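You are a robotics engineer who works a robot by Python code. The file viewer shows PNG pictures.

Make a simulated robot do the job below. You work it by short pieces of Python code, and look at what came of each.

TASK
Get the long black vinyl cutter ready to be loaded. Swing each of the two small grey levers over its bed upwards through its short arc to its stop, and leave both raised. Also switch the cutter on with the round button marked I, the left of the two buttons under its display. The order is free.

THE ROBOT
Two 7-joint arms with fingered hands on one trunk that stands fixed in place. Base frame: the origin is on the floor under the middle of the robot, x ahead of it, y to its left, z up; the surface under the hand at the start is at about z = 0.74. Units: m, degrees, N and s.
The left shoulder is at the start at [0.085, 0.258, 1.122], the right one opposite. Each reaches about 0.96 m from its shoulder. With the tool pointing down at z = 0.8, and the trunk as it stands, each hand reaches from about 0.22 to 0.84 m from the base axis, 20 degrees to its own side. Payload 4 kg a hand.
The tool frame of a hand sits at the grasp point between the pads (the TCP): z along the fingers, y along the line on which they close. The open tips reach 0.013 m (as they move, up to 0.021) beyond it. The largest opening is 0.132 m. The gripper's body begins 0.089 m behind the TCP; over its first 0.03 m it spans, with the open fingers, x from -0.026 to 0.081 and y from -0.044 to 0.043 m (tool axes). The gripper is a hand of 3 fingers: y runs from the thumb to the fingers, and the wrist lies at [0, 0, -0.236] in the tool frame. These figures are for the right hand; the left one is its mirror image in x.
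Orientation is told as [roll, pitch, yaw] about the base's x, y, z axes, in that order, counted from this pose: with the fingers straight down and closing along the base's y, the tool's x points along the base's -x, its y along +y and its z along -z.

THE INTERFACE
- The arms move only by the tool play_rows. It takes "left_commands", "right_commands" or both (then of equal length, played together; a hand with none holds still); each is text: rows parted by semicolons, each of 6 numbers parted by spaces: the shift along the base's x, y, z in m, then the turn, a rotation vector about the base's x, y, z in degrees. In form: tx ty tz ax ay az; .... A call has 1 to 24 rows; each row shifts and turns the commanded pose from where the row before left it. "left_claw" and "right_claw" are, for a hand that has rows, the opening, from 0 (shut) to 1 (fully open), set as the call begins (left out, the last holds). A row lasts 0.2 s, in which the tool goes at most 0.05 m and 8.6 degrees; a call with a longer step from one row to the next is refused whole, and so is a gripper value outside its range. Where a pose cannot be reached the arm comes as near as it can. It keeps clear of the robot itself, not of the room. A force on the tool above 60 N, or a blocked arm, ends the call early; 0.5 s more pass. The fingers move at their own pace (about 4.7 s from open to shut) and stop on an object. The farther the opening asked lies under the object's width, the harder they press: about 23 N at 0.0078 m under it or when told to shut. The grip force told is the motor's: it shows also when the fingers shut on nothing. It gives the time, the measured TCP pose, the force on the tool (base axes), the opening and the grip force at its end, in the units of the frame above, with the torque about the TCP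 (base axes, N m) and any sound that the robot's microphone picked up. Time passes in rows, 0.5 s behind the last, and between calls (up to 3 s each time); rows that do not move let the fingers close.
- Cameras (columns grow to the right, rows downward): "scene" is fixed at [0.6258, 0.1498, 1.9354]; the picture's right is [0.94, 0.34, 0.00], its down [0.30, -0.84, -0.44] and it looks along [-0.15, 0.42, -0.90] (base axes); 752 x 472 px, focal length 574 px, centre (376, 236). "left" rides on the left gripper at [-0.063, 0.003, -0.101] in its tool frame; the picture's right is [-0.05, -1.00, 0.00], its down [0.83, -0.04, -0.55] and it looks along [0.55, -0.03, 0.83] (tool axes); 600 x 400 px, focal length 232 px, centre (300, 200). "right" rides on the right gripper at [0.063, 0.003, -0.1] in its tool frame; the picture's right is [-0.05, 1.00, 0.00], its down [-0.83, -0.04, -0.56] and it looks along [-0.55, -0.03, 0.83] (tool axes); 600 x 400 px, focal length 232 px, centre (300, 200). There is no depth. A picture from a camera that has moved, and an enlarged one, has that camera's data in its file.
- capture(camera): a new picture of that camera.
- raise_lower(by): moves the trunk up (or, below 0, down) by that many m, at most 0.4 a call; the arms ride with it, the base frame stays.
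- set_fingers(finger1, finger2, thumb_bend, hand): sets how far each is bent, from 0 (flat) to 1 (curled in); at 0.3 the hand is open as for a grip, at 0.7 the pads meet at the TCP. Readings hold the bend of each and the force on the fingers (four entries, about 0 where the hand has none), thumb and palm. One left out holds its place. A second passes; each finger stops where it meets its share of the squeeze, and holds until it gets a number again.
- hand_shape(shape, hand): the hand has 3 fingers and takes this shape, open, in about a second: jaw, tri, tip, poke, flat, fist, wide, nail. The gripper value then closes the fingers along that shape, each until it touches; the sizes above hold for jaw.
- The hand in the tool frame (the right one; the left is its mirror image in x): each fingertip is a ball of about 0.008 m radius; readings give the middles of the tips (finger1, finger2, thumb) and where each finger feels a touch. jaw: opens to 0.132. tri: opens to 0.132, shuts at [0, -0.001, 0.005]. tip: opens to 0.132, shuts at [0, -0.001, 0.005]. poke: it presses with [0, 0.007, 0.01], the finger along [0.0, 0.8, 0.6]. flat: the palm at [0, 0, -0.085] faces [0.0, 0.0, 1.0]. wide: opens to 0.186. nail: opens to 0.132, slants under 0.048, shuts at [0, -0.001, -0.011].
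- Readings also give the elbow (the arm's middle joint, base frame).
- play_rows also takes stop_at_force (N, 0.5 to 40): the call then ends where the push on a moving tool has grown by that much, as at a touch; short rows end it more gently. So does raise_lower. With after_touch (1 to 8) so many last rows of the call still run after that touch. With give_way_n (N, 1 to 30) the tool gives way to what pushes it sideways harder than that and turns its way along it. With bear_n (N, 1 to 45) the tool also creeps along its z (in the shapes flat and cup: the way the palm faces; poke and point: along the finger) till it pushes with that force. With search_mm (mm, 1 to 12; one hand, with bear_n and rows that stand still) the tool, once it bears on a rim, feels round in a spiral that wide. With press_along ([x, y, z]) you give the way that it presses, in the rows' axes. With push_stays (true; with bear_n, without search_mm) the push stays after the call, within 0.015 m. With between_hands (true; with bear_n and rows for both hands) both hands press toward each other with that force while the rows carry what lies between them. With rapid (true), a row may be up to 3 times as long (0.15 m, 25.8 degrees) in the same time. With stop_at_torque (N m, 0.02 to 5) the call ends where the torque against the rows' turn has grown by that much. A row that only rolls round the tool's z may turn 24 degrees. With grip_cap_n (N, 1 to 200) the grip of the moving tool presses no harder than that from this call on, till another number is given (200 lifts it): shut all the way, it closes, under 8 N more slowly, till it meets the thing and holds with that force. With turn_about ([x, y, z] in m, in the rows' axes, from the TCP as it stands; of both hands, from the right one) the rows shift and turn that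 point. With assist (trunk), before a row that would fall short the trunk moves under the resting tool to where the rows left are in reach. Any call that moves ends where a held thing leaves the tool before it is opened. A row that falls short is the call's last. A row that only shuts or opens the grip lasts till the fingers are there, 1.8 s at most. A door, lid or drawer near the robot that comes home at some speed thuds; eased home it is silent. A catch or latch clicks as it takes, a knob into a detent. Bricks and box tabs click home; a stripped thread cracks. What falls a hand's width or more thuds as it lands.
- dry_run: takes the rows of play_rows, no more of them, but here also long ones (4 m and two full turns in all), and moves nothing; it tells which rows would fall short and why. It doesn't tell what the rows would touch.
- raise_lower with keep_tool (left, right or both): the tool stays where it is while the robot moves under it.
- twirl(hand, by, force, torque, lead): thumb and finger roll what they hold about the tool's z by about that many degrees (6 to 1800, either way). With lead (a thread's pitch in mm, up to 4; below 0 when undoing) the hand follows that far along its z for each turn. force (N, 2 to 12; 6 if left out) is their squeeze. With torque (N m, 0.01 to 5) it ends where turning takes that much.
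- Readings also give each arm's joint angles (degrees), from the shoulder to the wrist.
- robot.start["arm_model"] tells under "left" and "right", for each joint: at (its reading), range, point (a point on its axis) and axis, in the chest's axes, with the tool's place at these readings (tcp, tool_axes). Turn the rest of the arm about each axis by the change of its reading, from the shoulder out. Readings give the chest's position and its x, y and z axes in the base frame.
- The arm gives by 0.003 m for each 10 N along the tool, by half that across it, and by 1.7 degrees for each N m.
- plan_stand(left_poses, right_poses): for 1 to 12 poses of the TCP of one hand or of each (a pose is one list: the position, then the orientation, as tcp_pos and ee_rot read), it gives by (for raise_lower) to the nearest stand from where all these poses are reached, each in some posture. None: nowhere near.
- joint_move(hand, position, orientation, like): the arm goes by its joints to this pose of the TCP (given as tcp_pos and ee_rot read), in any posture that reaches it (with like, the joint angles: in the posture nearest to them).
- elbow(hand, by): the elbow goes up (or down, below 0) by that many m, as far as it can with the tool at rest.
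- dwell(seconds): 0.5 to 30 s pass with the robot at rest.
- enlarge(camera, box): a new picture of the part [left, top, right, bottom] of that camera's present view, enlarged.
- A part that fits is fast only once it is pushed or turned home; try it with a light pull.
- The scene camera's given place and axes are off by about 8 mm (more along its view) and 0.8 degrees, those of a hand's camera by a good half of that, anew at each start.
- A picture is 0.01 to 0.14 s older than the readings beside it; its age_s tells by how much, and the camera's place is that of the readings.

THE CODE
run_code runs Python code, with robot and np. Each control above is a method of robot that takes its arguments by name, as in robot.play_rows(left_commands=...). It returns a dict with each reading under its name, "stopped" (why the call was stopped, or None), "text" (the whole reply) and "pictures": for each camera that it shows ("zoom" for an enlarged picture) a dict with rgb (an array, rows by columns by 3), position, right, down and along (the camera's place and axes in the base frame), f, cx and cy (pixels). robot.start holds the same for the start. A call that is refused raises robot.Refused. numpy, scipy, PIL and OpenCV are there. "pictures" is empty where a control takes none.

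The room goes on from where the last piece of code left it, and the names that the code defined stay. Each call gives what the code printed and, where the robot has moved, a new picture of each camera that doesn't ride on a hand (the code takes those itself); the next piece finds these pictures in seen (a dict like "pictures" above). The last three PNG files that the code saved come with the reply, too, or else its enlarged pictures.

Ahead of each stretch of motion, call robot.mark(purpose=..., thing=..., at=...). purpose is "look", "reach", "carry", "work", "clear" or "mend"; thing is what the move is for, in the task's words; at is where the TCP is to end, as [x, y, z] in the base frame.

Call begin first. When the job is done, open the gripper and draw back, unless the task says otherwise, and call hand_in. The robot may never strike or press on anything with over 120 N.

Request:
begin()

```text
The code runs in /workdir/runs/start0.
clock: 0.0
left_tcp_pos: [0.2912, 0.3949, 1.1564]
left_ee_rot: [-0.1, 0.1, 0.1]
left_ft_force: [0.4, -0.1, 0.0]
left_wrist_torque: [-0.03, 0.03, 0.01]
left_gripper_width: 0.1318
left_grasp_force: 0.0
left_shape: jaw
left_bend: [0.3, 0.3, 0.3]
left_finger forces: [0.0, 0.0, 0.0, 0.1, 0.0, 0.1]
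left_fingertips: [[-0.0124, 0.0743, 0.0046], [0.0124, 0.0743, 0.0046], [0.0002, -0.0748, 0.0038]]
left_joint angles: [60.8, 126.5, -16.0, 121.7, -48.8, 105.4, -72.9]
left_elbow: [-0.0396, 0.5351, 1.2755]
right_tcp_pos: [0.5177, 0.0242, 1.1804]
right_ee_rot: [-0.1, 0.1, 0.0]
right_ft_force: [-0.1, -0.1, 0.4]
right_wrist_torque: [0.01, 0.0, 0.03]
right_gripper_width: 0.1318
right_grasp_force: 0.1
right_shape: jaw
right_bend: [0.3, 0.3, 0.3]
right_finger forces: [0.0, 0.0, 0.0, 0.1, 0.0, 0.1]
right_fingertips: [[0.0121, 0.0742, 0.0048], [-0.0121, 0.0748, 0.0049], [0.0001, -0.0752, 0.0047]]
right_joint angles: [137.2, 13.0, -93.9, 69.7, -59.7, 104.6, 149.6]
right_elbow: [0.3639, -0.3039, 1.309]
trunk travel left (down, up): [-0.163, 0.298]
chest position: [0.0509, 0.0025, 1.1305]
chest axes: [[0.9734, -0.0004, -0.2292], [0.0, 1.0, -0.0017], [0.2292, 0.0016, 0.9734]]
at 0 s; pictures: scene
```

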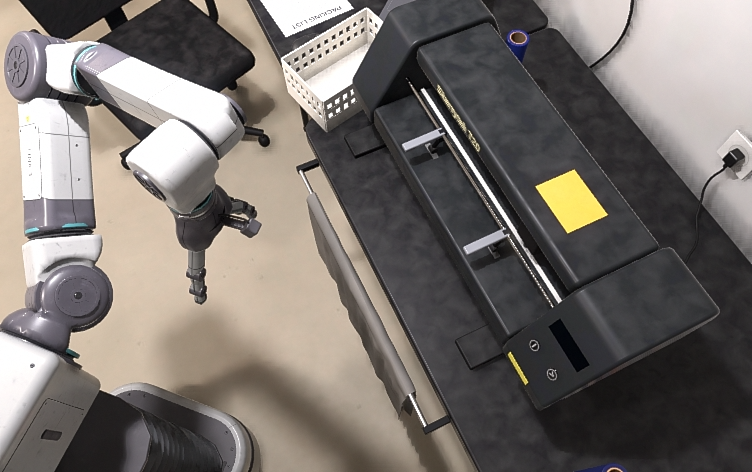

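```python
from PIL import Image
print(robot.start.keys())
print(robot.start['arm_model'])
s=robot.start['pictures']['scene']
print({k:v for k,v in s.items() if k!='rgb'})
def save(p,name,sc=1):
    im=Image.fromarray(np.asarray(p['rgb']).astype(np.uint8))
    if sc!=1: im=im.resize((int(im.width*sc),int(im.height*sc)),Image.LANCZOS)
    im.save(name)
z=robot.enlarge(camera='scene',box=[380,100,520,200]); z1=z['pictures']['zoom']; save(z1,'z1.png')
print({k:v for k,v in z1.items() if k!='rgb'}, z1['rgb'].shape)
z=robot.enlarge(camera='scene',box=[430,200,570,300]); z2=z['pictures']['zoom']; save(z2,'z2.png')
z=robot.enlarge(camera='scene',box=[480,300,620,420]); z3=z['pictures']['zoom']; save(z3,'z3.png')
```

```text
dict_keys(['stopped', 'text', 'clock', 'left_tcp_pos', 'left_ee_rot', 'left_ft_force', 'left_wrist_torque', 'left_gripper_width', 'left_grasp_force', 'left_shape', 'left_bend', 'left_finger forces', 'left_fingertips', 'left_joint angles', 'left_elbow', 'right_tcp_pos', 'right_ee_rot', 'right_ft_force', 'right_wrist_torque', 'right_gripper_width', 'right_grasp_force', 'right_shape', 'right_bend', 'right_finger forces', 'right_fingertips', 'right_joint angles', 'right_elbow', 'trunk travel left (down, up)', 'chest position', 'chest axes', 'pictures', 'arm_model'])
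{'left': {'at': [60.81, 126.53, -16.02, 121.73, -48.76, 105.42, -72.94], 'range': [[-66.0, 170.0], [-23.0, 147.0], [-147.0, 147.0], [2.0, 144.0], [-164.0, 164.0], [-115.0, 115.0], [-172.0, 172.0]], 'point': [[0.0359, 0.1828, 0.0005], [0.0358, 0.2563, 0.0007], [-0.0173, 0.3381, 0.0302], [-0.1203, 0.5342, 0.1222], [-0.0238, 0.5246, 0.1983], [0.1691, 0.3906, 0.3131], [0.1818, 0.3907, 0.2596]], 'axis': [[0.0004, -1.0, -0.0016], [0.4847, -0.0012, 0.8747], [0.5209, -0.8029, -0.2898], [0.5416, 0.5733, -0.6148], [-0.8351, 0.2834, -0.4715], [0.2848, 0.956, 0.0701], [-0.2316, -0.0023, 0.9728]], 'slides': [False, False, False, False, False, False, False], 'tcp': [0.2238, 0.3911, 0.0832], 'tool_axes': [[-0.9728, -0.0001, -0.2316], [-0.0006, 1.0, 0.0022], [0.2316, 0.0023, -0.9728]]}, 'right': {'at': [137.18, 12.98, -93.93, 69.72, -59.72, 104.64, 149.56], 'range': [[-66.0, 170.0], [-23.0, 147.0], [-147.0, 147.0], [2.0, 144.0], [-164.0, 164.0], [-115.0, 115.0], [-172.0, 172.0]], 'point': [[0.036, -0.1865, -0.0001], [0.036, -0.26, -0.0002], [0.1033, -0.283, 0.0729], [0.2665, -0.306, 0.247], [0.3336, -0.2239, 0.3099], [0.3848, 0.0202, 0.3884], [0.3975, 0.0203, 0.3349]], 'axis': [[0.0004, -1.0, -0.0016], [0.7359, 0.0014, -0.6771], [0.6599, -0.2254, 0.7167], [-0.7238, 0.0654, 0.6869], [0.4179, 0.8337, 0.361], [-0.8391, 0.5065, -0.1982], [0.2312, 0.0023, -0.9729]], 'slides': [False, False, False, False, False, False, False], 'tcp': [0.4394, 0.0207, 0.1585], 'tool_axes': [[-0.9729, -0.0002, -0.2312], [-0.0008, 1.0, 0.0021], [0.2312, 0.0023, -0.9729]]}}
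{'position': array([0.6258, 0.1498, 1.9354]), 'right': array([0.941 , 0.3385, 0.    ]), 'down': array([ 0.3038, -0.8444, -0.4413]), 'along': array([-0.1494,  0.4153, -0.8974]), 'f': 574.1, 'cx': 376.0, 'cy': 236.0, 'age_s': 0.034}
{'position': array([0.6258, 0.1498, 1.9354]), 'right': array([0.941 , 0.3385, 0.    ]), 'down': array([ 0.3038, -0.8444, -0.4413]), 'along': array([-0.1494,  0.4153, -0.8974]), 'f': 2709.6, 'cx': 26.7, 'cy': 641.9, 'age_s': 0.034} (472, 752, 3)
at 0 s; pictures: z1.png, z2.png, z3.png
```

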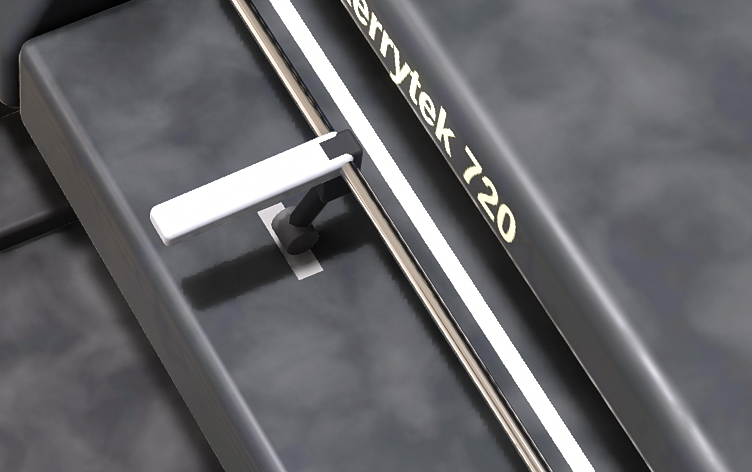

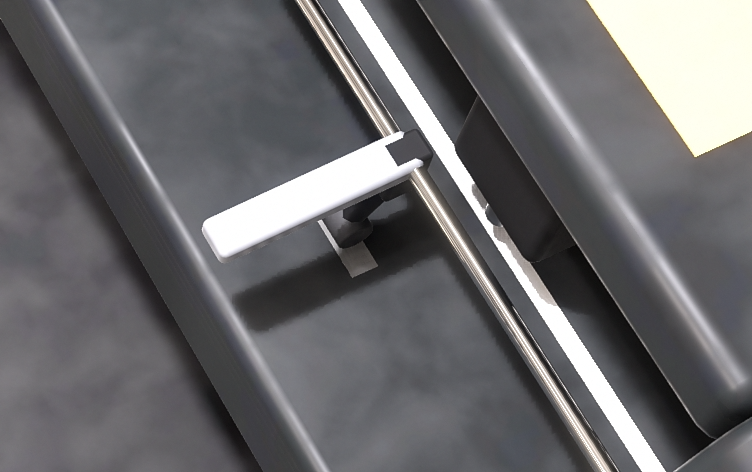

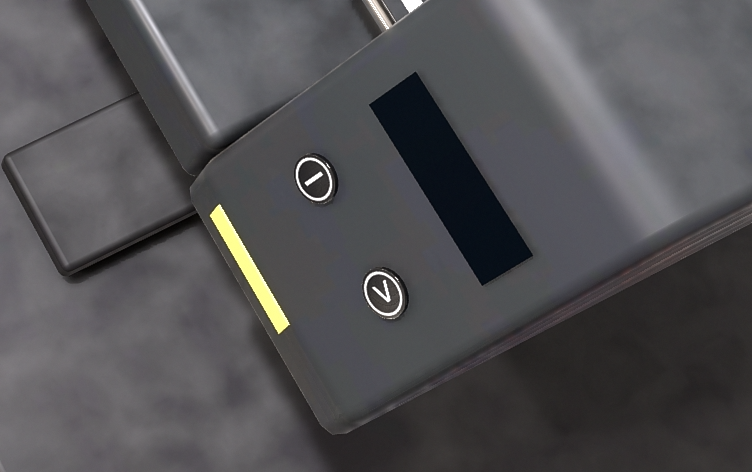

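```python
L0=robot.capture(camera='left')['pictures']['left']; save(L0,'l.png',2)
R0=robot.capture(camera='right')['pictures']['right']; save(R0,'r.png',2)
S0=robot.capture(camera='scene')['pictures']['scene']; save(S0,'s.png',2)
for p in (L0,R0): print({k:v for k,v in p.items() if k!='rgb'})
```

```text
{'position': array([0.3532, 0.3986, 1.2567]), 'right': array([ 0.0524, -0.9986,  0.0014]), 'down': array([-0.83  , -0.0427,  0.5562]), 'along': array([-0.5553, -0.0303, -0.8311]), 'f': 231.7, 'cx': 300.0, 'cy': 200.0, 'age_s': 0.015}
{'position': array([0.4549, 0.0296, 1.2804]), 'right': array([ 5.120e-02,  9.987e-01, -4.000e-04]), 'down': array([ 0.8305, -0.0423,  0.5553]), 'along': array([ 0.5546, -0.0288, -0.8316]), 'f': 231.7, 'cx': 300.0, 'cy': 200.0, 'age_s': 0.048}
at 0 s; pictures: l.png, r.png, s.png
```

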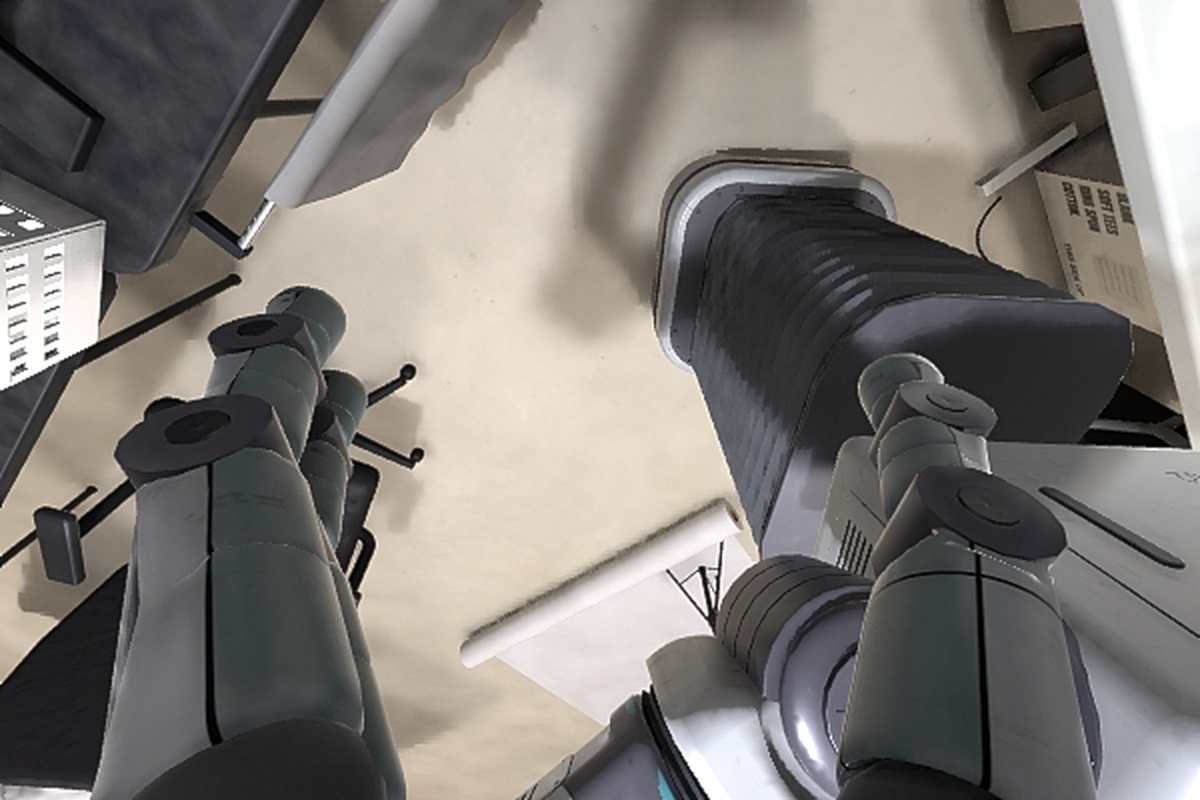

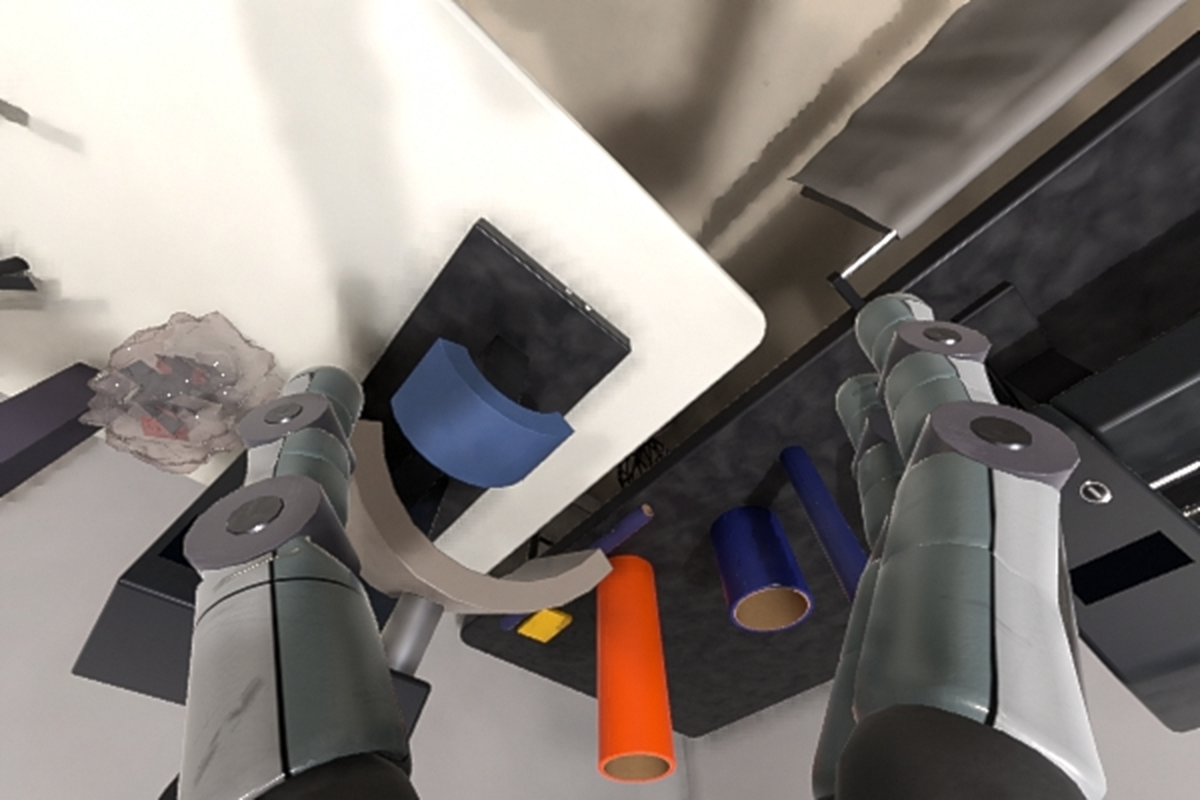

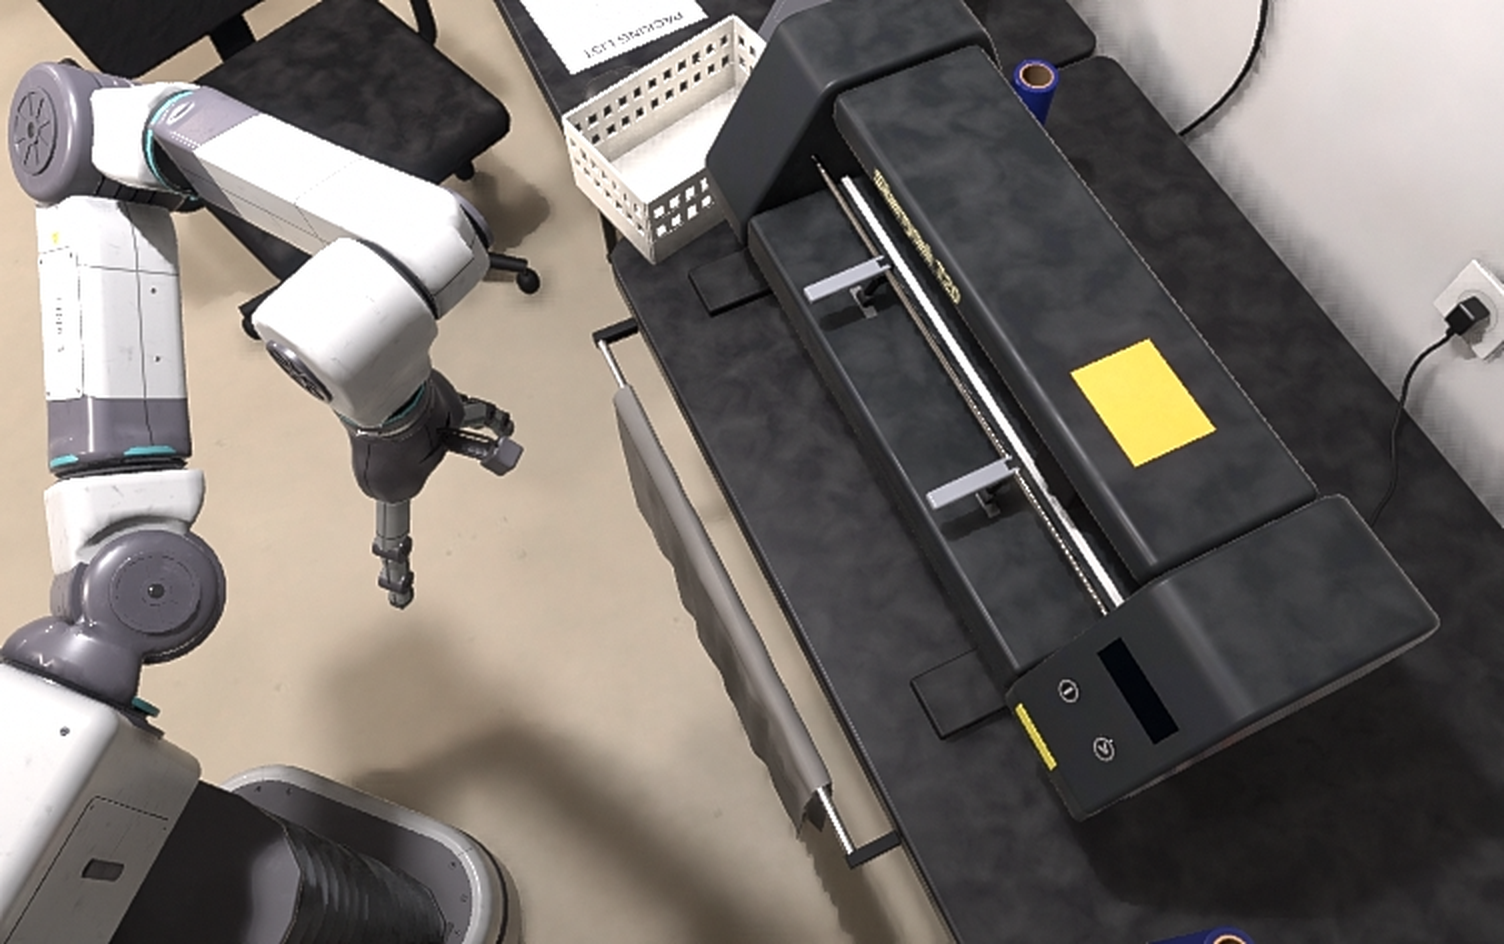

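```python
def ray(p,u,v):
    d=np.array(p['along'])+np.array(p['right'])*(u-p['cx'])/p['f']+np.array(p['down'])*(v-p['cy'])/p['f']
    return np.array(p['position'],float), d/np.linalg.norm(d)
def tri(*rs):
    A=np.zeros((3,3));b=np.zeros(3)
    for o,d in rs:
        M=np.eye(3)-np.outer(d,d);A+=M;b+=M@o
    x=np.linalg.solve(A,b)
    return x,[round(float(np.linalg.norm(np.cross(x-o,d))),4) for o,d in rs]
def onz(p,u,v,z):
    o,d=ray(p,u,v); return o+d*(z-o[2])/d[2]
def proj(p,x):
    r=np.array(x)-p['position']; w=r@p['along']
    return np.array([p['cx']+p['f']*(r@p['right'])/w,p['cy']+p['f']*(r@p['down'])/w])
np.set_printoptions(precision=4,suppress=True)
zr=robot.enlarge(camera='right',box=[450,120,600,320])['pictures']['zoom']; save(zr,'zr.png',2)
print({k:v for k,v in zr.items() if k!='rgb'}, zr['rgb'].shape)
print(tri(ray(z3,314,179),ray(R0,547.5,246)))
print(tri(ray(z3,68,275),ray(R0,505,141)))
for z in (0.74,0.8,0.85,0.9,0.95):
    print(z,onz(z1,160,222,z),onz(z1,345,148,z),onz(z2,213,240,z),onz(z2,412,148,z))
```

```text
{'position': array([0.4549, 0.0296, 1.2804]), 'right': array([ 0.0512,  0.9987, -0.0004]), 'down': array([ 0.8305, -0.0423,  0.5553]), 'along': array([ 0.5546, -0.0288, -0.8316]), 'f': 463.4, 'cx': 0.0, 'cy': 160.0, 'age_s': 0.048} (400, 600, 3)
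(array([0.7966, 0.4922, 0.9588]), [0.005, 0.005])
(array([0.6934, 0.4905, 0.7453]), [0.029, 0.029])
0.74 [0.4092 0.9613 0.74  ] [0.4879 1.0409 0.74  ] [0.6325 0.7367 0.74  ] [0.7113 0.8181 0.74  ]
0.8 [0.4201 0.9206 0.8   ] [0.4948 0.9962 0.8   ] [0.6322 0.7073 0.8   ] [0.707  0.7846 0.8   ]
0.85 [0.4292 0.8867 0.85  ] [0.5006 0.9589 0.85  ] [0.6319 0.6827 0.85  ] [0.7034 0.7566 0.85  ]
0.9 [0.4382 0.8527 0.9   ] [0.5064 0.9216 0.9   ] [0.6316 0.6582 0.9   ] [0.6998 0.7287 0.9   ]
0.95 [0.4473 0.8188 0.95  ] [0.5121 0.8843 0.95  ] [0.6313 0.6336 0.95  ] [0.6963 0.7007 0.95  ]
at 0 s; pictures: zr.png
```

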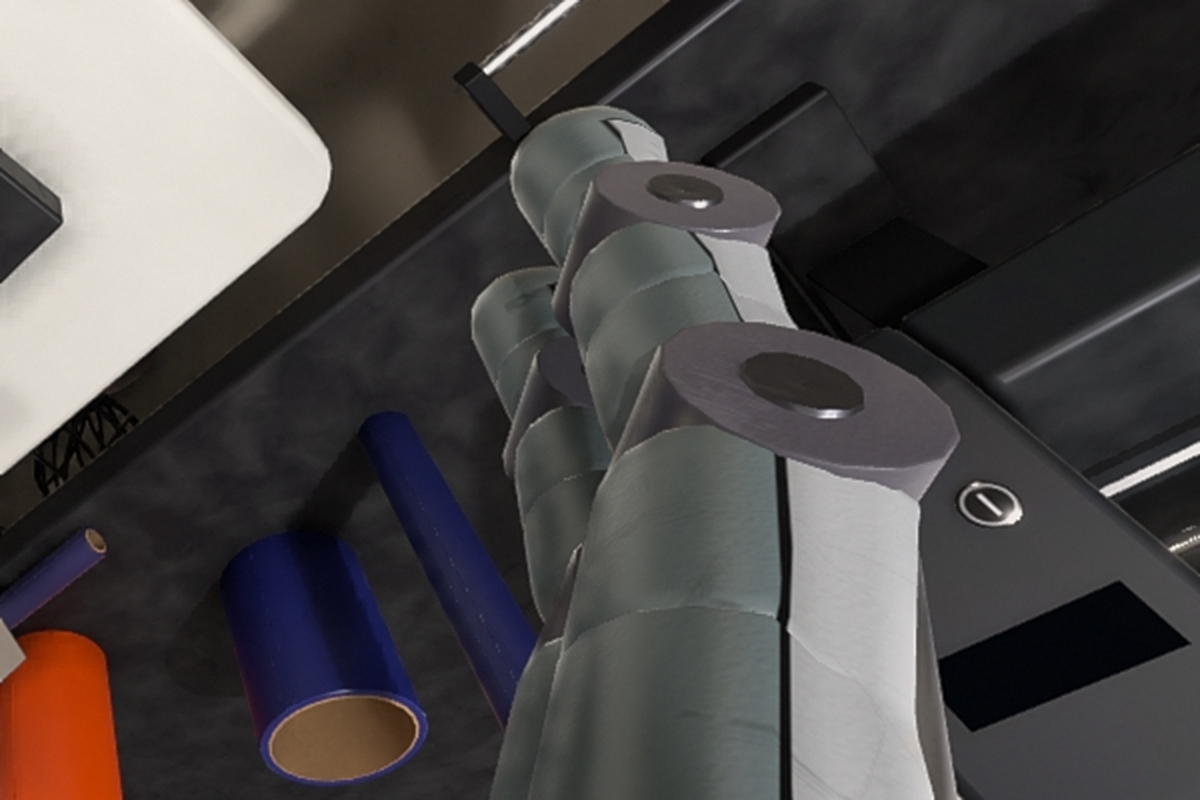

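```python
P={}
for n,a,b in [('btn',(314,179),(989,502)),('dBL',(370,103),(1120,581)),('dTL',(416,72),(1189,643)),('dTR',(532,256),(973,730)),('foot',(5,160),(815,85)),('bedc',(213,137),(1002,381))]:
    P[n],e=tri(ray(z3,*a),ray(zr,b[0]/2,b[1]/2)); print(n,P[n],e)
u=P['dTR']-P['dTL']; v=P['dTL']-P['dBL']
print(u,np.linalg.norm(u),v,np.linalg.norm(v)); n=np.cross(u,v); print(n/np.linalg.norm(n))
# axis direction from long edges
for z in (0.95,):
    a=onz(S0,816/2,160/2,z); b=onz(S0,1106/2,612/2,z); print(a,b,np.degrees(np.arctan2(*(b-a)[[1,0]])),np.linalg.norm(b-a))
    a=onz(z1,236,0,z); b=onz(z2,603,472,z); print(a,b,np.degrees(np.arctan2(*(b-a)[[1,0]])),np.linalg.norm(b-a))
zr2=robot.enlarge(camera='right',box=[510,190,600,310])['pictures']['zoom']; save(zr2,'zr.png',2)
za=robot.enlarge(camera='scene',box=[395,115,465,165])['pictures']['zoom']; save(za,'za.png',2)
zb=robot.enlarge(camera='scene',box=[455,215,525,270])['pictures']['zoom']; save(zb,'zb.png',2)
```

```text
btn [0.7967 0.4928 0.9575] [0.0048, 0.0048]
dBL [0.805  0.5184 0.9996] [0.0052, 0.0052]
dTL [0.8153 0.5282 1.0253] [0.0049, 0.0049]
dTR [0.8744 0.4668 1.0266] [0.0047, 0.0047]
foot [0.6758 0.5307 0.7176] [0.0053, 0.0053]
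bedc [0.755  0.511  0.9175] [0.0044, 0.0044]
[ 0.0592 -0.0614  0.0013] 0.08529373466830978 [0.0103 0.0097 0.0257] 0.029336490950396622
[-0.6358 -0.6021  0.483 ]
[0.3983 0.9909 0.95  ] [0.81   0.5815 0.95  ] -44.84249263686486 0.5805716378308927
[0.441  0.9471 0.95  ] [0.7992 0.5898 0.95  ] -44.92979668329018 0.5059345320321689
at 0 s; pictures: zr.png, za.png, zb.png
```

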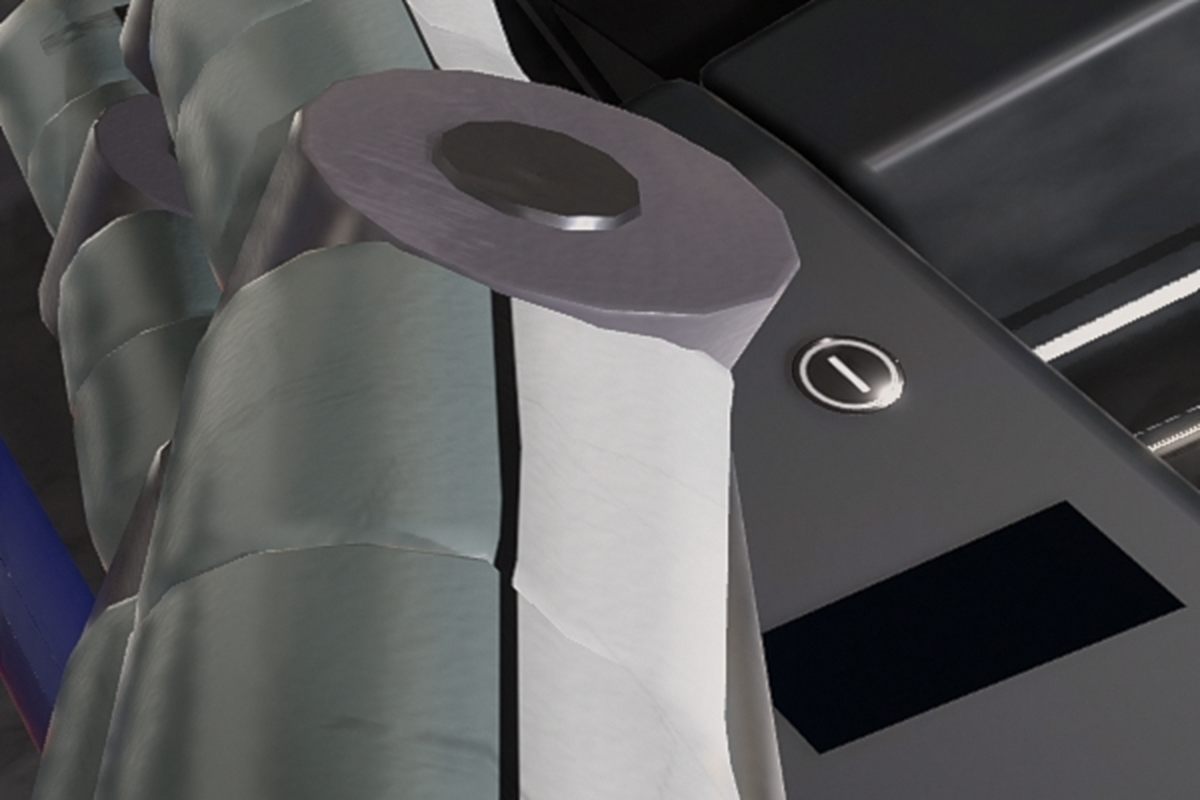

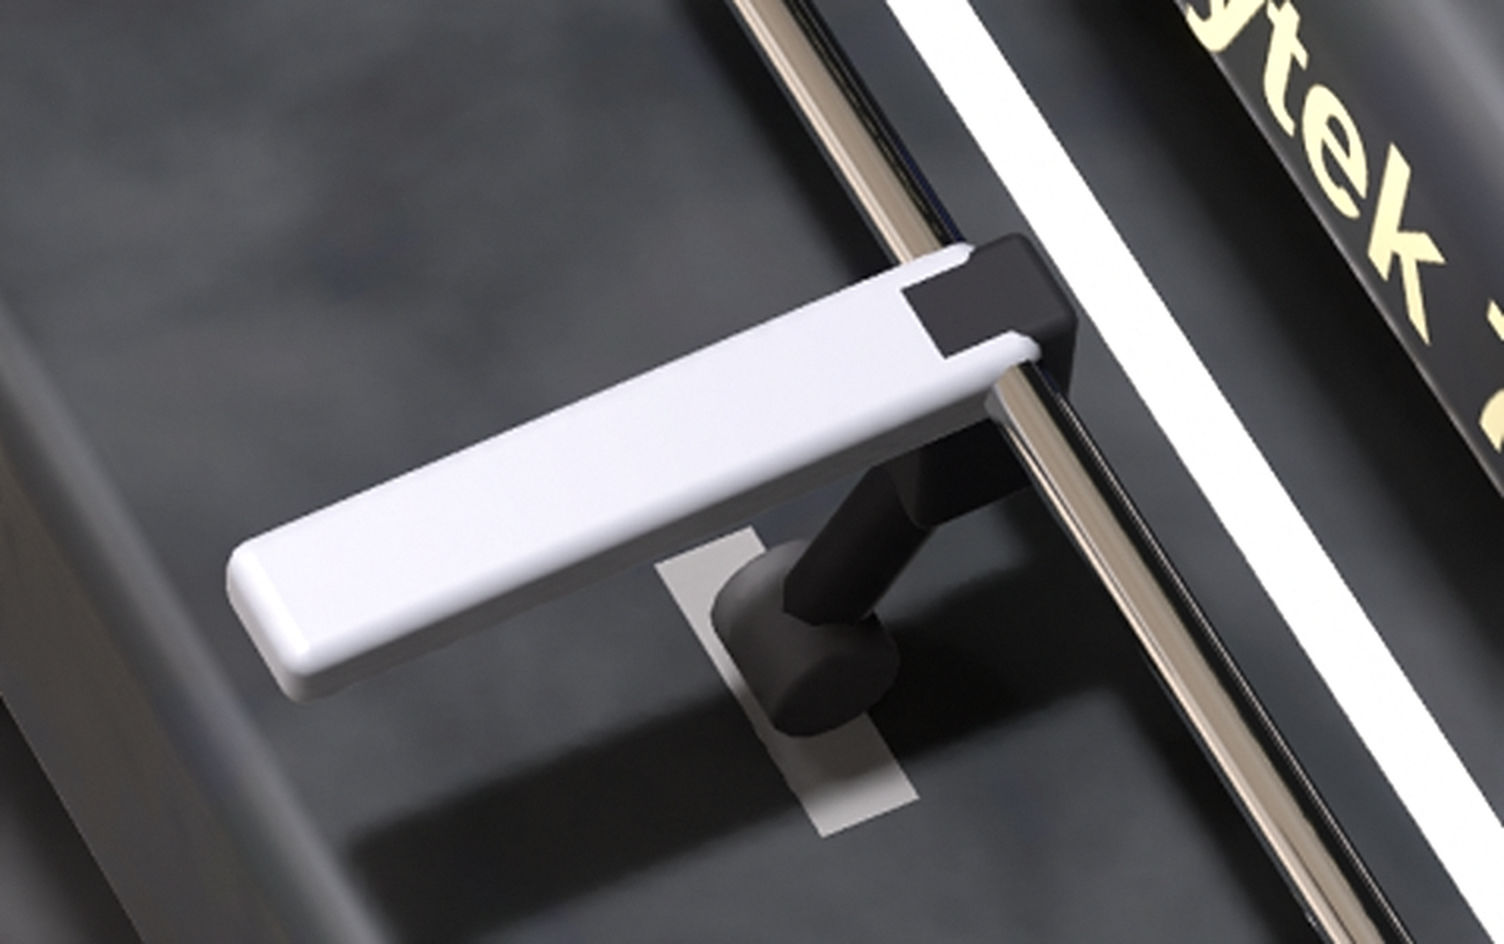

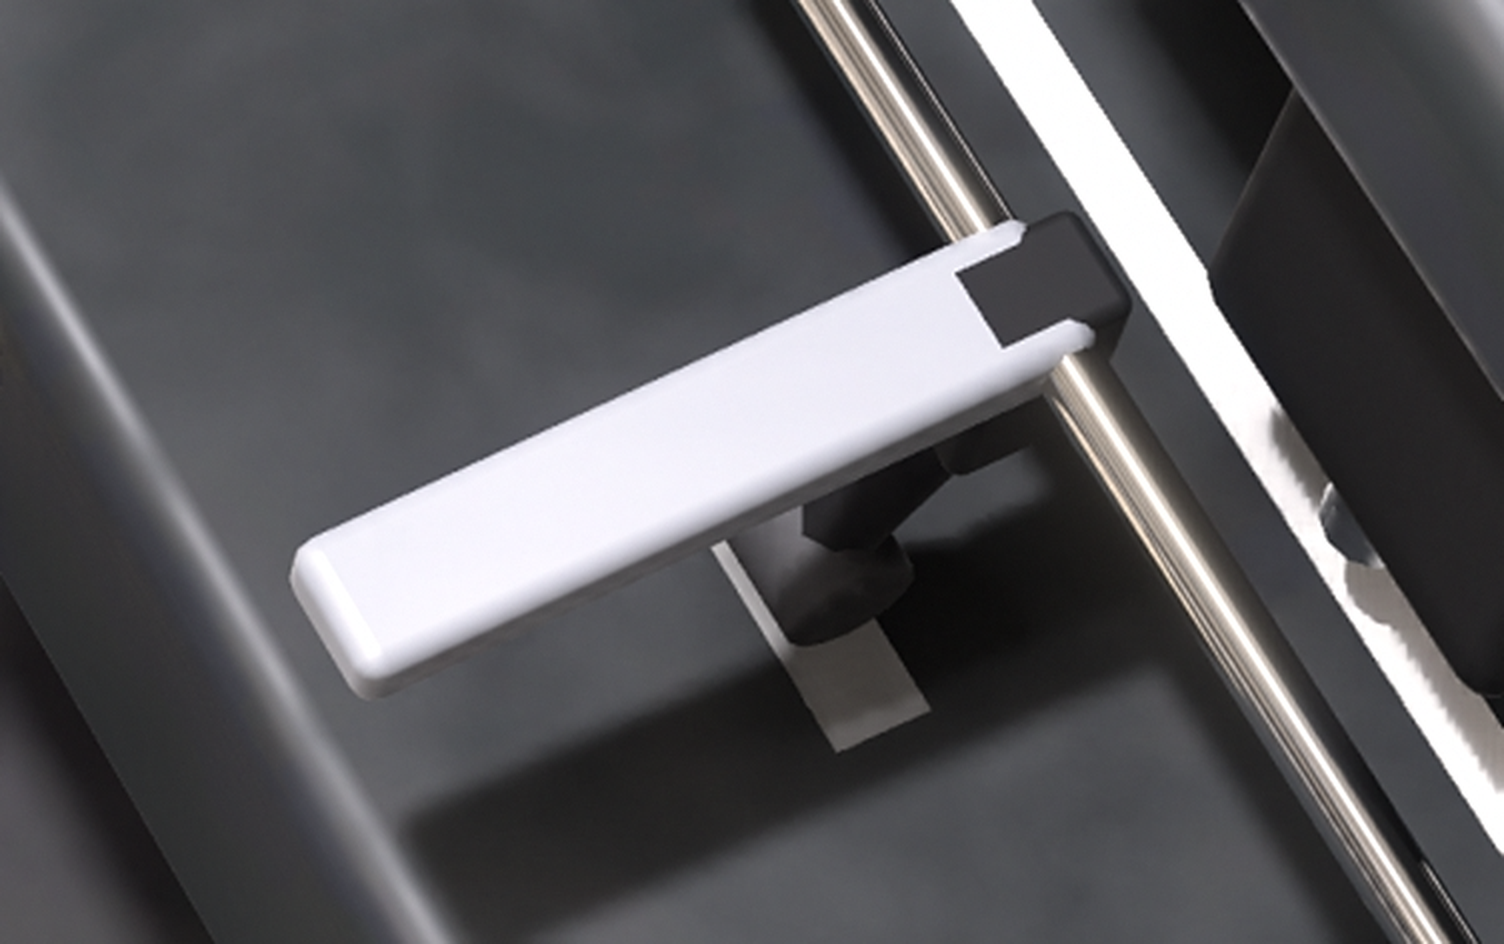

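```python
ein=np.array([1,1,0])/2**.5; er=np.array([1,-1,0])/2**.5; ez=np.array([0,0,1.])
M=np.array([er,ein,ez])
def toM(x): return M@np.array(x)
def frM(x): return M.T@np.array(x)
def line2(*rs):
    A=np.zeros((2,2));b=np.zeros(2)
    for o,d in rs:
        o=toM(o)[1:];d=toM(d)[1:];d/=np.linalg.norm(d)
        N=np.eye(2)-np.outer(d,d);A+=N;b+=N@o
    return np.linalg.solve(A,b)
print('rod',line2(ray(zb,1270/2,650/2),ray(zr2,1175/2,435/2)))
print('strip',line2(ray(zb,1080/2,130/2),ray(zr2,1120/2,322/2)))
for k,v in P.items(): print(k,toM(v))
for z in (0.96,0.97,0.98):
    print(z,[toM(onz(p,a/2,b/2,z)) for p,a,b in [(za,265,610),(za,975,300),(zb,330,610),(zb,1030,285)]])
print([toM(onz(p,a/2,b/2,0.915)) for p,a,b in [(za,705,546),(za,871,817),(zb,883,730),(zb,712,546),(zb,836,752)]])
print(toM([0.085,0.258,1.122]),toM([0.085,-0.258,1.122]),toM(robot.start['left_tcp_pos']),toM(robot.start['right_tcp_pos']), toM(S0['position']))
```

```text
rod [0.9739 0.9766]
strip [1.0128 0.9226]
btn [0.2149 0.9118 0.9575]
dBL [0.2026 0.9358 0.9996]
dTL [0.203  0.9499 1.0253]
dTR [0.2883 0.9484 1.0266]
foot [0.1026 0.8531 0.7176]
bedc [0.1725 0.8952 0.9175]
0.96 [array([-0.256 ,  0.8914,  0.96  ]), array([-0.2596,  0.9805,  0.96  ]), array([0.0012, 0.8912, 0.96  ]), array([-0.0004,  0.9806,  0.96  ])]
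0.97 [array([-0.2499,  0.8878,  0.97  ]), array([-0.2535,  0.9761,  0.97  ]), array([0.0047, 0.8876, 0.97  ]), array([0.003 , 0.9762, 0.97  ])]
0.98 [array([-0.2439,  0.8843,  0.98  ]), array([-0.2474,  0.9717,  0.98  ]), array([0.0081, 0.8841, 0.98  ]), array([0.0065, 0.9718, 0.98  ])]
[array([-0.2699,  0.9564,  0.915 ]), array([-0.2292,  0.9563,  0.915 ]), array([0.0256, 0.9564, 0.915 ]), array([-0.0027,  0.9504,  0.915 ]), array([0.0256, 0.9502, 0.915 ])]
[-0.1223  0.2425  1.122 ] [ 0.2425 -0.1223  1.122 ] [-0.0733  0.4851  1.1564] [0.349  0.3832 1.1804] [0.3366 0.5484 1.9354]
at 0 s; pictures: none, as the robot has not moved
```

```python
from scipy.spatial.transform import Rotation as Rot
R_0=np.diag([-1.,1,-1])
def Rof(rpy): return Rot.from_euler('xyz',rpy,degrees=True).as_matrix()@R_0
def rpyof(R): return Rot.from_matrix(R@R_0.T).as_euler('xyz',degrees=True)
def Rtool(down,yaw=0):
    a=np.radians(down)
    z=ein*np.cos(a)-ez*np.sin(a); y=ein*np.sin(a)+ez*np.cos(a); x=np.cross(y,z)
    return Rot.from_euler('z',yaw,degrees=True).as_matrix()@np.array([x,y,z]).T
def rows(p0,Ra,poses):
    out=[]
    for p,R in poses:
        rv=Rot.from_matrix(R@Ra.T).as_rotvec(degrees=True)
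        out.append(' '.join('%.5f'%v for v in list(p-p0)+list(rv))); p0=p;Ra=R
    return '; '.join(out)
st=robot.start
p0=np.array(st['left_tcp_pos']);Ra=Rof(st['left_ee_rot'])
for dn in (20,30,40):
    R=Rtool(dn)
    ps=[(frM(m),R) for m in [(-0.246,0.80,0.97),(-0.246,0.90,0.95),(-0.246,0.93,1.04),(-0.246,0.85,1.03),(0.006,0.85,0.95),(0.006,0.9,0.95),(0.006,0.93,1.04),(0.1,0.85,1.0),(0.215,0.912,0.957)]]
    print(dn,rpyof(R),robot.dry_run(left_commands=rows(p0,Ra,ps))['text'])
print(onz(S0,170,50,0.47),onz(S0,60,20,0.8), toM(onz(S0,325,100,0.9)),toM(onz(S0,282,58,0.9)))
```

```text
20 [ 70.   0. -45.] every row is in reach
left fingertips at the last pose, as now bent (base frame): [[0.825, 0.504, 1.026], [0.808, 0.521, 1.026], [0.78, 0.476, 0.886]]
30 [ 60.   0. -45.] every row is in reach
left fingertips at the last pose, as now bent (base frame): [[0.833, 0.512, 1.02], [0.816, 0.529, 1.02], [0.771, 0.468, 0.891]]
40 [ 50.   0. -45.] every row is in reach
left fingertips at the last pose, as now bent (base frame): [[0.84, 0.519, 1.012], [0.823, 0.536, 1.012], [0.763, 0.46, 0.898]]
[-0.5114  1.2519  0.47  ] [-0.5877  0.9985  0.8   ] [-0.4855  0.8073  0.9   ] [-0.6447  0.7641  0.9   ]
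at 0 s; pictures: scene
```

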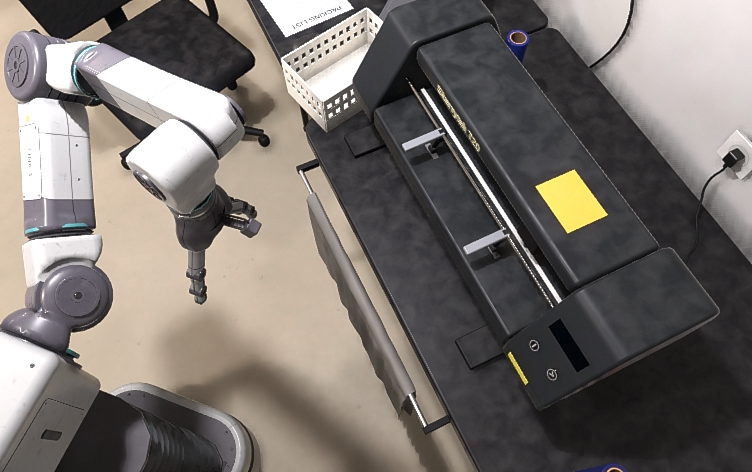

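```python
robot.mark(purpose='reach',thing='left small grey lever',at=list(map(float,frM((-0.246,0.895,0.945)))))
st=robot.hand_shape(shape='poke',hand='left')
print(st['text'])
L1=robot.capture(camera='left')['pictures']['left']; save(L1,'l.png',2)
zz=robot.enlarge(camera='scene',box=[140,180,320,310])['pictures']['zoom']; save(zz,'zz.png',1)
```

```text
clock: 1.6
left_tcp_pos: [0.2913, 0.3952, 1.1563]
left_ee_rot: [-0.1, 0.1, 0.1]
left_ft_force: [-0.2, -0.1, 0.1]
left_wrist_torque: [0.01, -0.01, 0.01]
left_gripper_width: 0.0001
left_grasp_force: 0.0
left_shape: poke
left_bend: [0.73, 0.73, 1.0]
left_finger forces: [0.0, 0.1, 0.0, 0.0, 0.0, 0.0]
left_fingertips: [[-0.0122, 0.0149, -0.0181], [0.0116, 0.0148, -0.0194], [-0.0003, 0.0262, -0.015]]
left_joint angles: [60.8, 126.5, -16.1, 121.7, -48.8, 105.5, -73.0]
left_elbow: [-0.0396, 0.5351, 1.2755]
right_tcp_pos: [0.5175, 0.0239, 1.18]
right_ee_rot: [-0.1, 0.1, 0.0]
right_ft_force: [-0.1, 0.4, 0.3]
right_wrist_torque: [-0.04, -0.02, 0.03]
right_gripper_width: 0.1318
right_grasp_force: 0.0
right_shape: jaw
right_bend: [0.3, 0.3, 0.3]
right_finger forces: [0.0, 0.1, 0.0, 0.1, 0.0, 0.0]
right_fingertips: [[0.0121, 0.0742, 0.0048], [-0.0121, 0.0748, 0.0049], [0.0001, -0.0752, 0.0047]]
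right_joint angles: [137.2, 13.0, -93.9, 69.8, -59.7, 104.7, 149.6]
right_elbow: [0.3639, -0.3039, 1.309]
trunk travel left (down, up): [-0.163, 0.298]
chest position: [0.0509, 0.0025, 1.1305]
chest axes: [[0.9734, -0.0004, -0.2292], [0.0, 1.0, -0.0017], [0.2292, 0.0016, 0.9734]]
at 2 s; pictures: scene, l.png, zz.png
```

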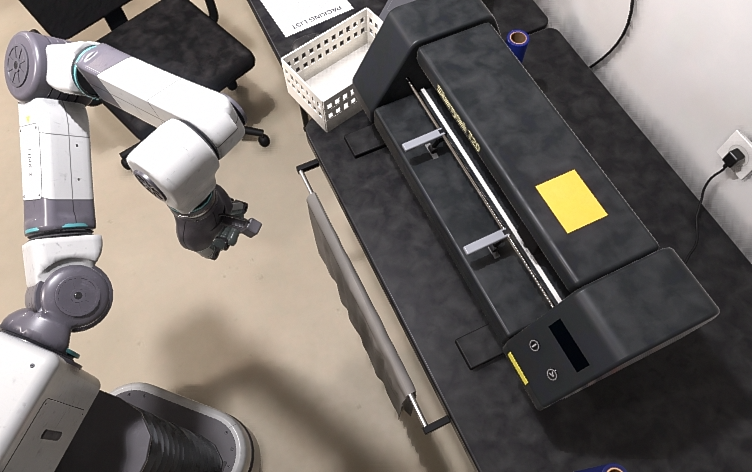

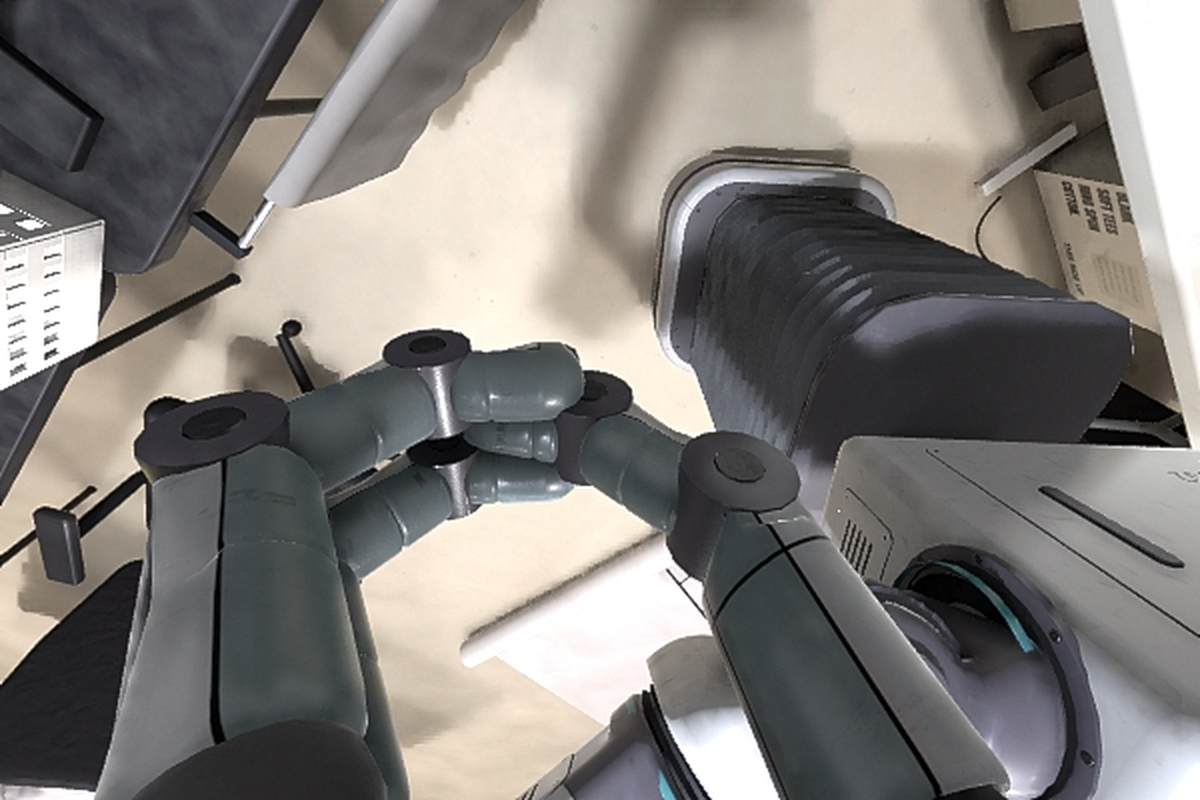

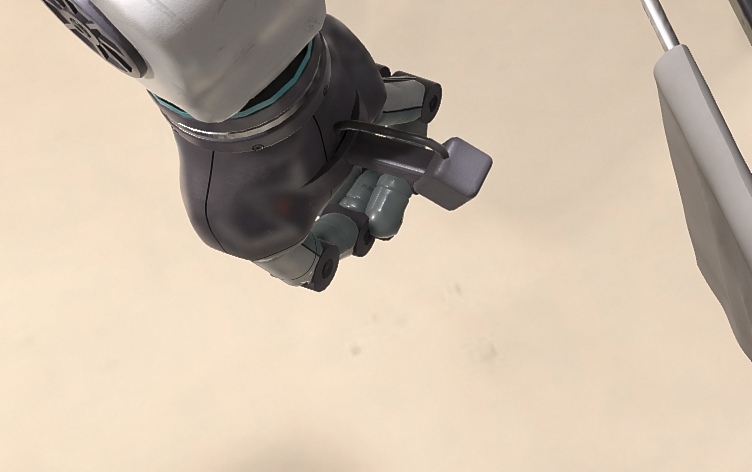

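```python
c=robot.capture(camera='left'); print(c['text']); L1=c['pictures']['left']; save(L1,'l.png',2)
Rn=Rof(st['left_ee_rot']);pn=np.array(st['left_tcp_pos'])
for t in st['left_fingertips']+[[0,0.007,0.01]]: print(2*proj(L1,pn+Rn@np.array(t)))
```

```text
taken
[532.5028 376.2022]
[535.3451 466.933 ]
[485.5272 412.2938]
[575.4194 362.9874]
at 2 s; pictures: l.png
```

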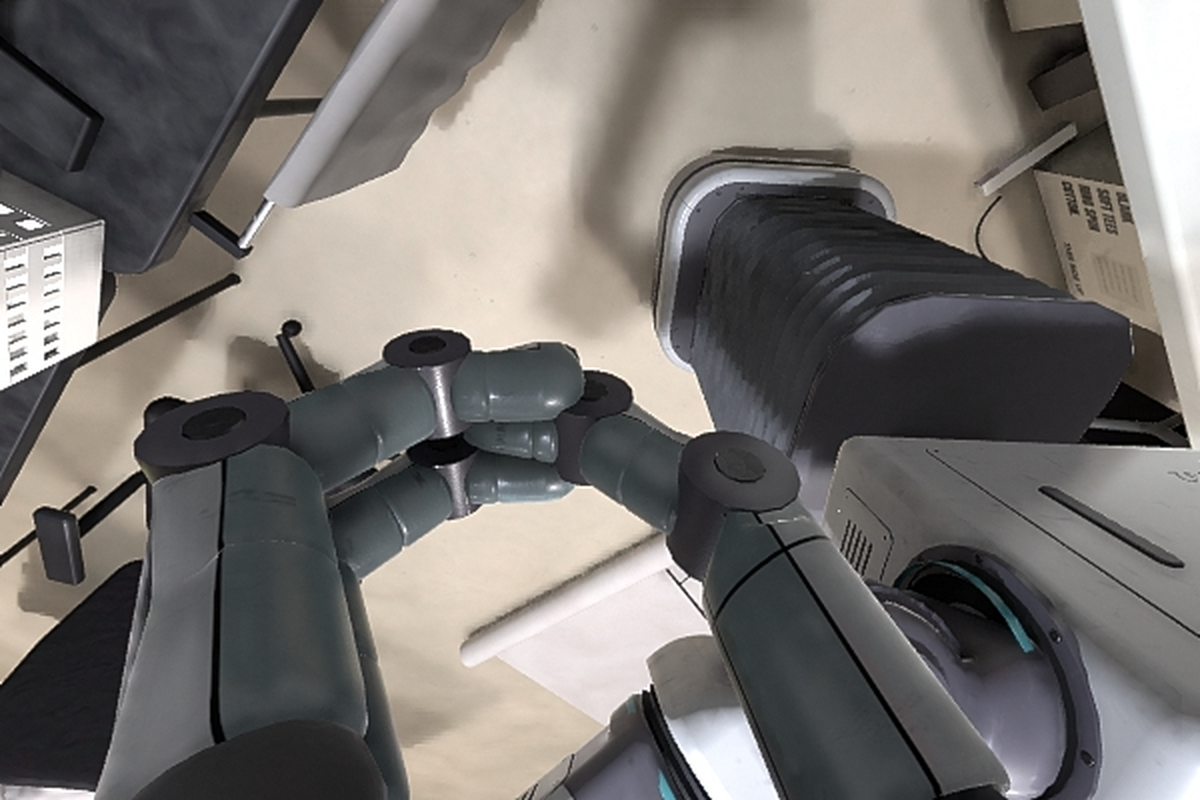

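```python
from scipy.spatial.transform import Slerp
cmd=[np.array(st['left_tcp_pos']),Rof(st['left_ee_rot'])]
def play(poses,**kw):
    global st,cmd
    st=robot.play_rows(left_commands=rows(cmd[0],cmd[1],poses),**kw)
    if st['stopped']: cmd=[np.array(st['left_tcp_pos']),Rof(st['left_ee_rot'])]
    else: cmd=[poses[-1][0].copy(),poses[-1][1].copy()]
    show(); return st
def show():
    print('\n'.join(l for l in st['text'].split('\n') if not l.startswith(('right_','trunk','chest'))))
    p=np.array(st['left_tcp_pos']);R=Rof(st['left_ee_rot'])
    print('stopped',st['stopped'],'tcpM',toM(p),'F_M',toM(st['left_ft_force']),'tipsM',[toM(p+R@np.array(t)) for t in st['left_fingertips']])
def ease(n):
    w=np.minimum(np.minimum(np.arange(1,n+1),np.arange(n,0,-1))/2.5,1); return np.cumsum(w)/w.sum()
def line(p1,R1,n):
    sl=Slerp([0,1],Rot.from_matrix([cmd[1],R1]))
    return [(cmd[0]+(p1-cmd[0])*t,sl(min(t,1)).as_matrix()) for t in ease(n)]
RT=Rtool(25)
play(line(frM((-0.246,0.80,0.965)),RT,14))
L2=robot.capture(camera='left')['pictures']['left']; save(L2,'l.png',2)
```

```text
clock: 5.7
left_tcp_pos: [0.3883, 0.7371, 0.9668]
left_ee_rot: [64.9, 0.0, -44.9]
left_ft_force: [-0.5, 0.7, 1.1]
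left_wrist_torque: [-0.03, 0.01, 0.04]
left_gripper_width: 0.0001
left_grasp_force: 0.0
left_shape: poke
left_bend: [0.73, 0.73, 1.0]
left_finger forces: [0.0, 0.0, 0.0, 0.0, 0.1, 0.1]
left_fingertips: [[-0.0125, 0.0165, -0.0214], [0.0124, 0.0164, -0.0209], [0.0002, 0.0269, -0.0179]]
left_joint angles: [84.2, 133.9, -81.2, 124.3, -145.0, 36.3, -105.4]
left_elbow: [-0.1172, 0.5242, 1.1934]
left joints allow a turn about the tool's z of: [110.0, -330.0]
stopped None tcpM [-0.2466  0.7958  0.9668] F_M [-0.8485  0.1414  1.1   ] tipsM [array([-0.2341,  0.7834,  0.9908]), array([-0.259 ,  0.7838,  0.9905]), array([-0.2468,  0.791 ,  0.9988])]
at 6 s; pictures: scene, l.png
```

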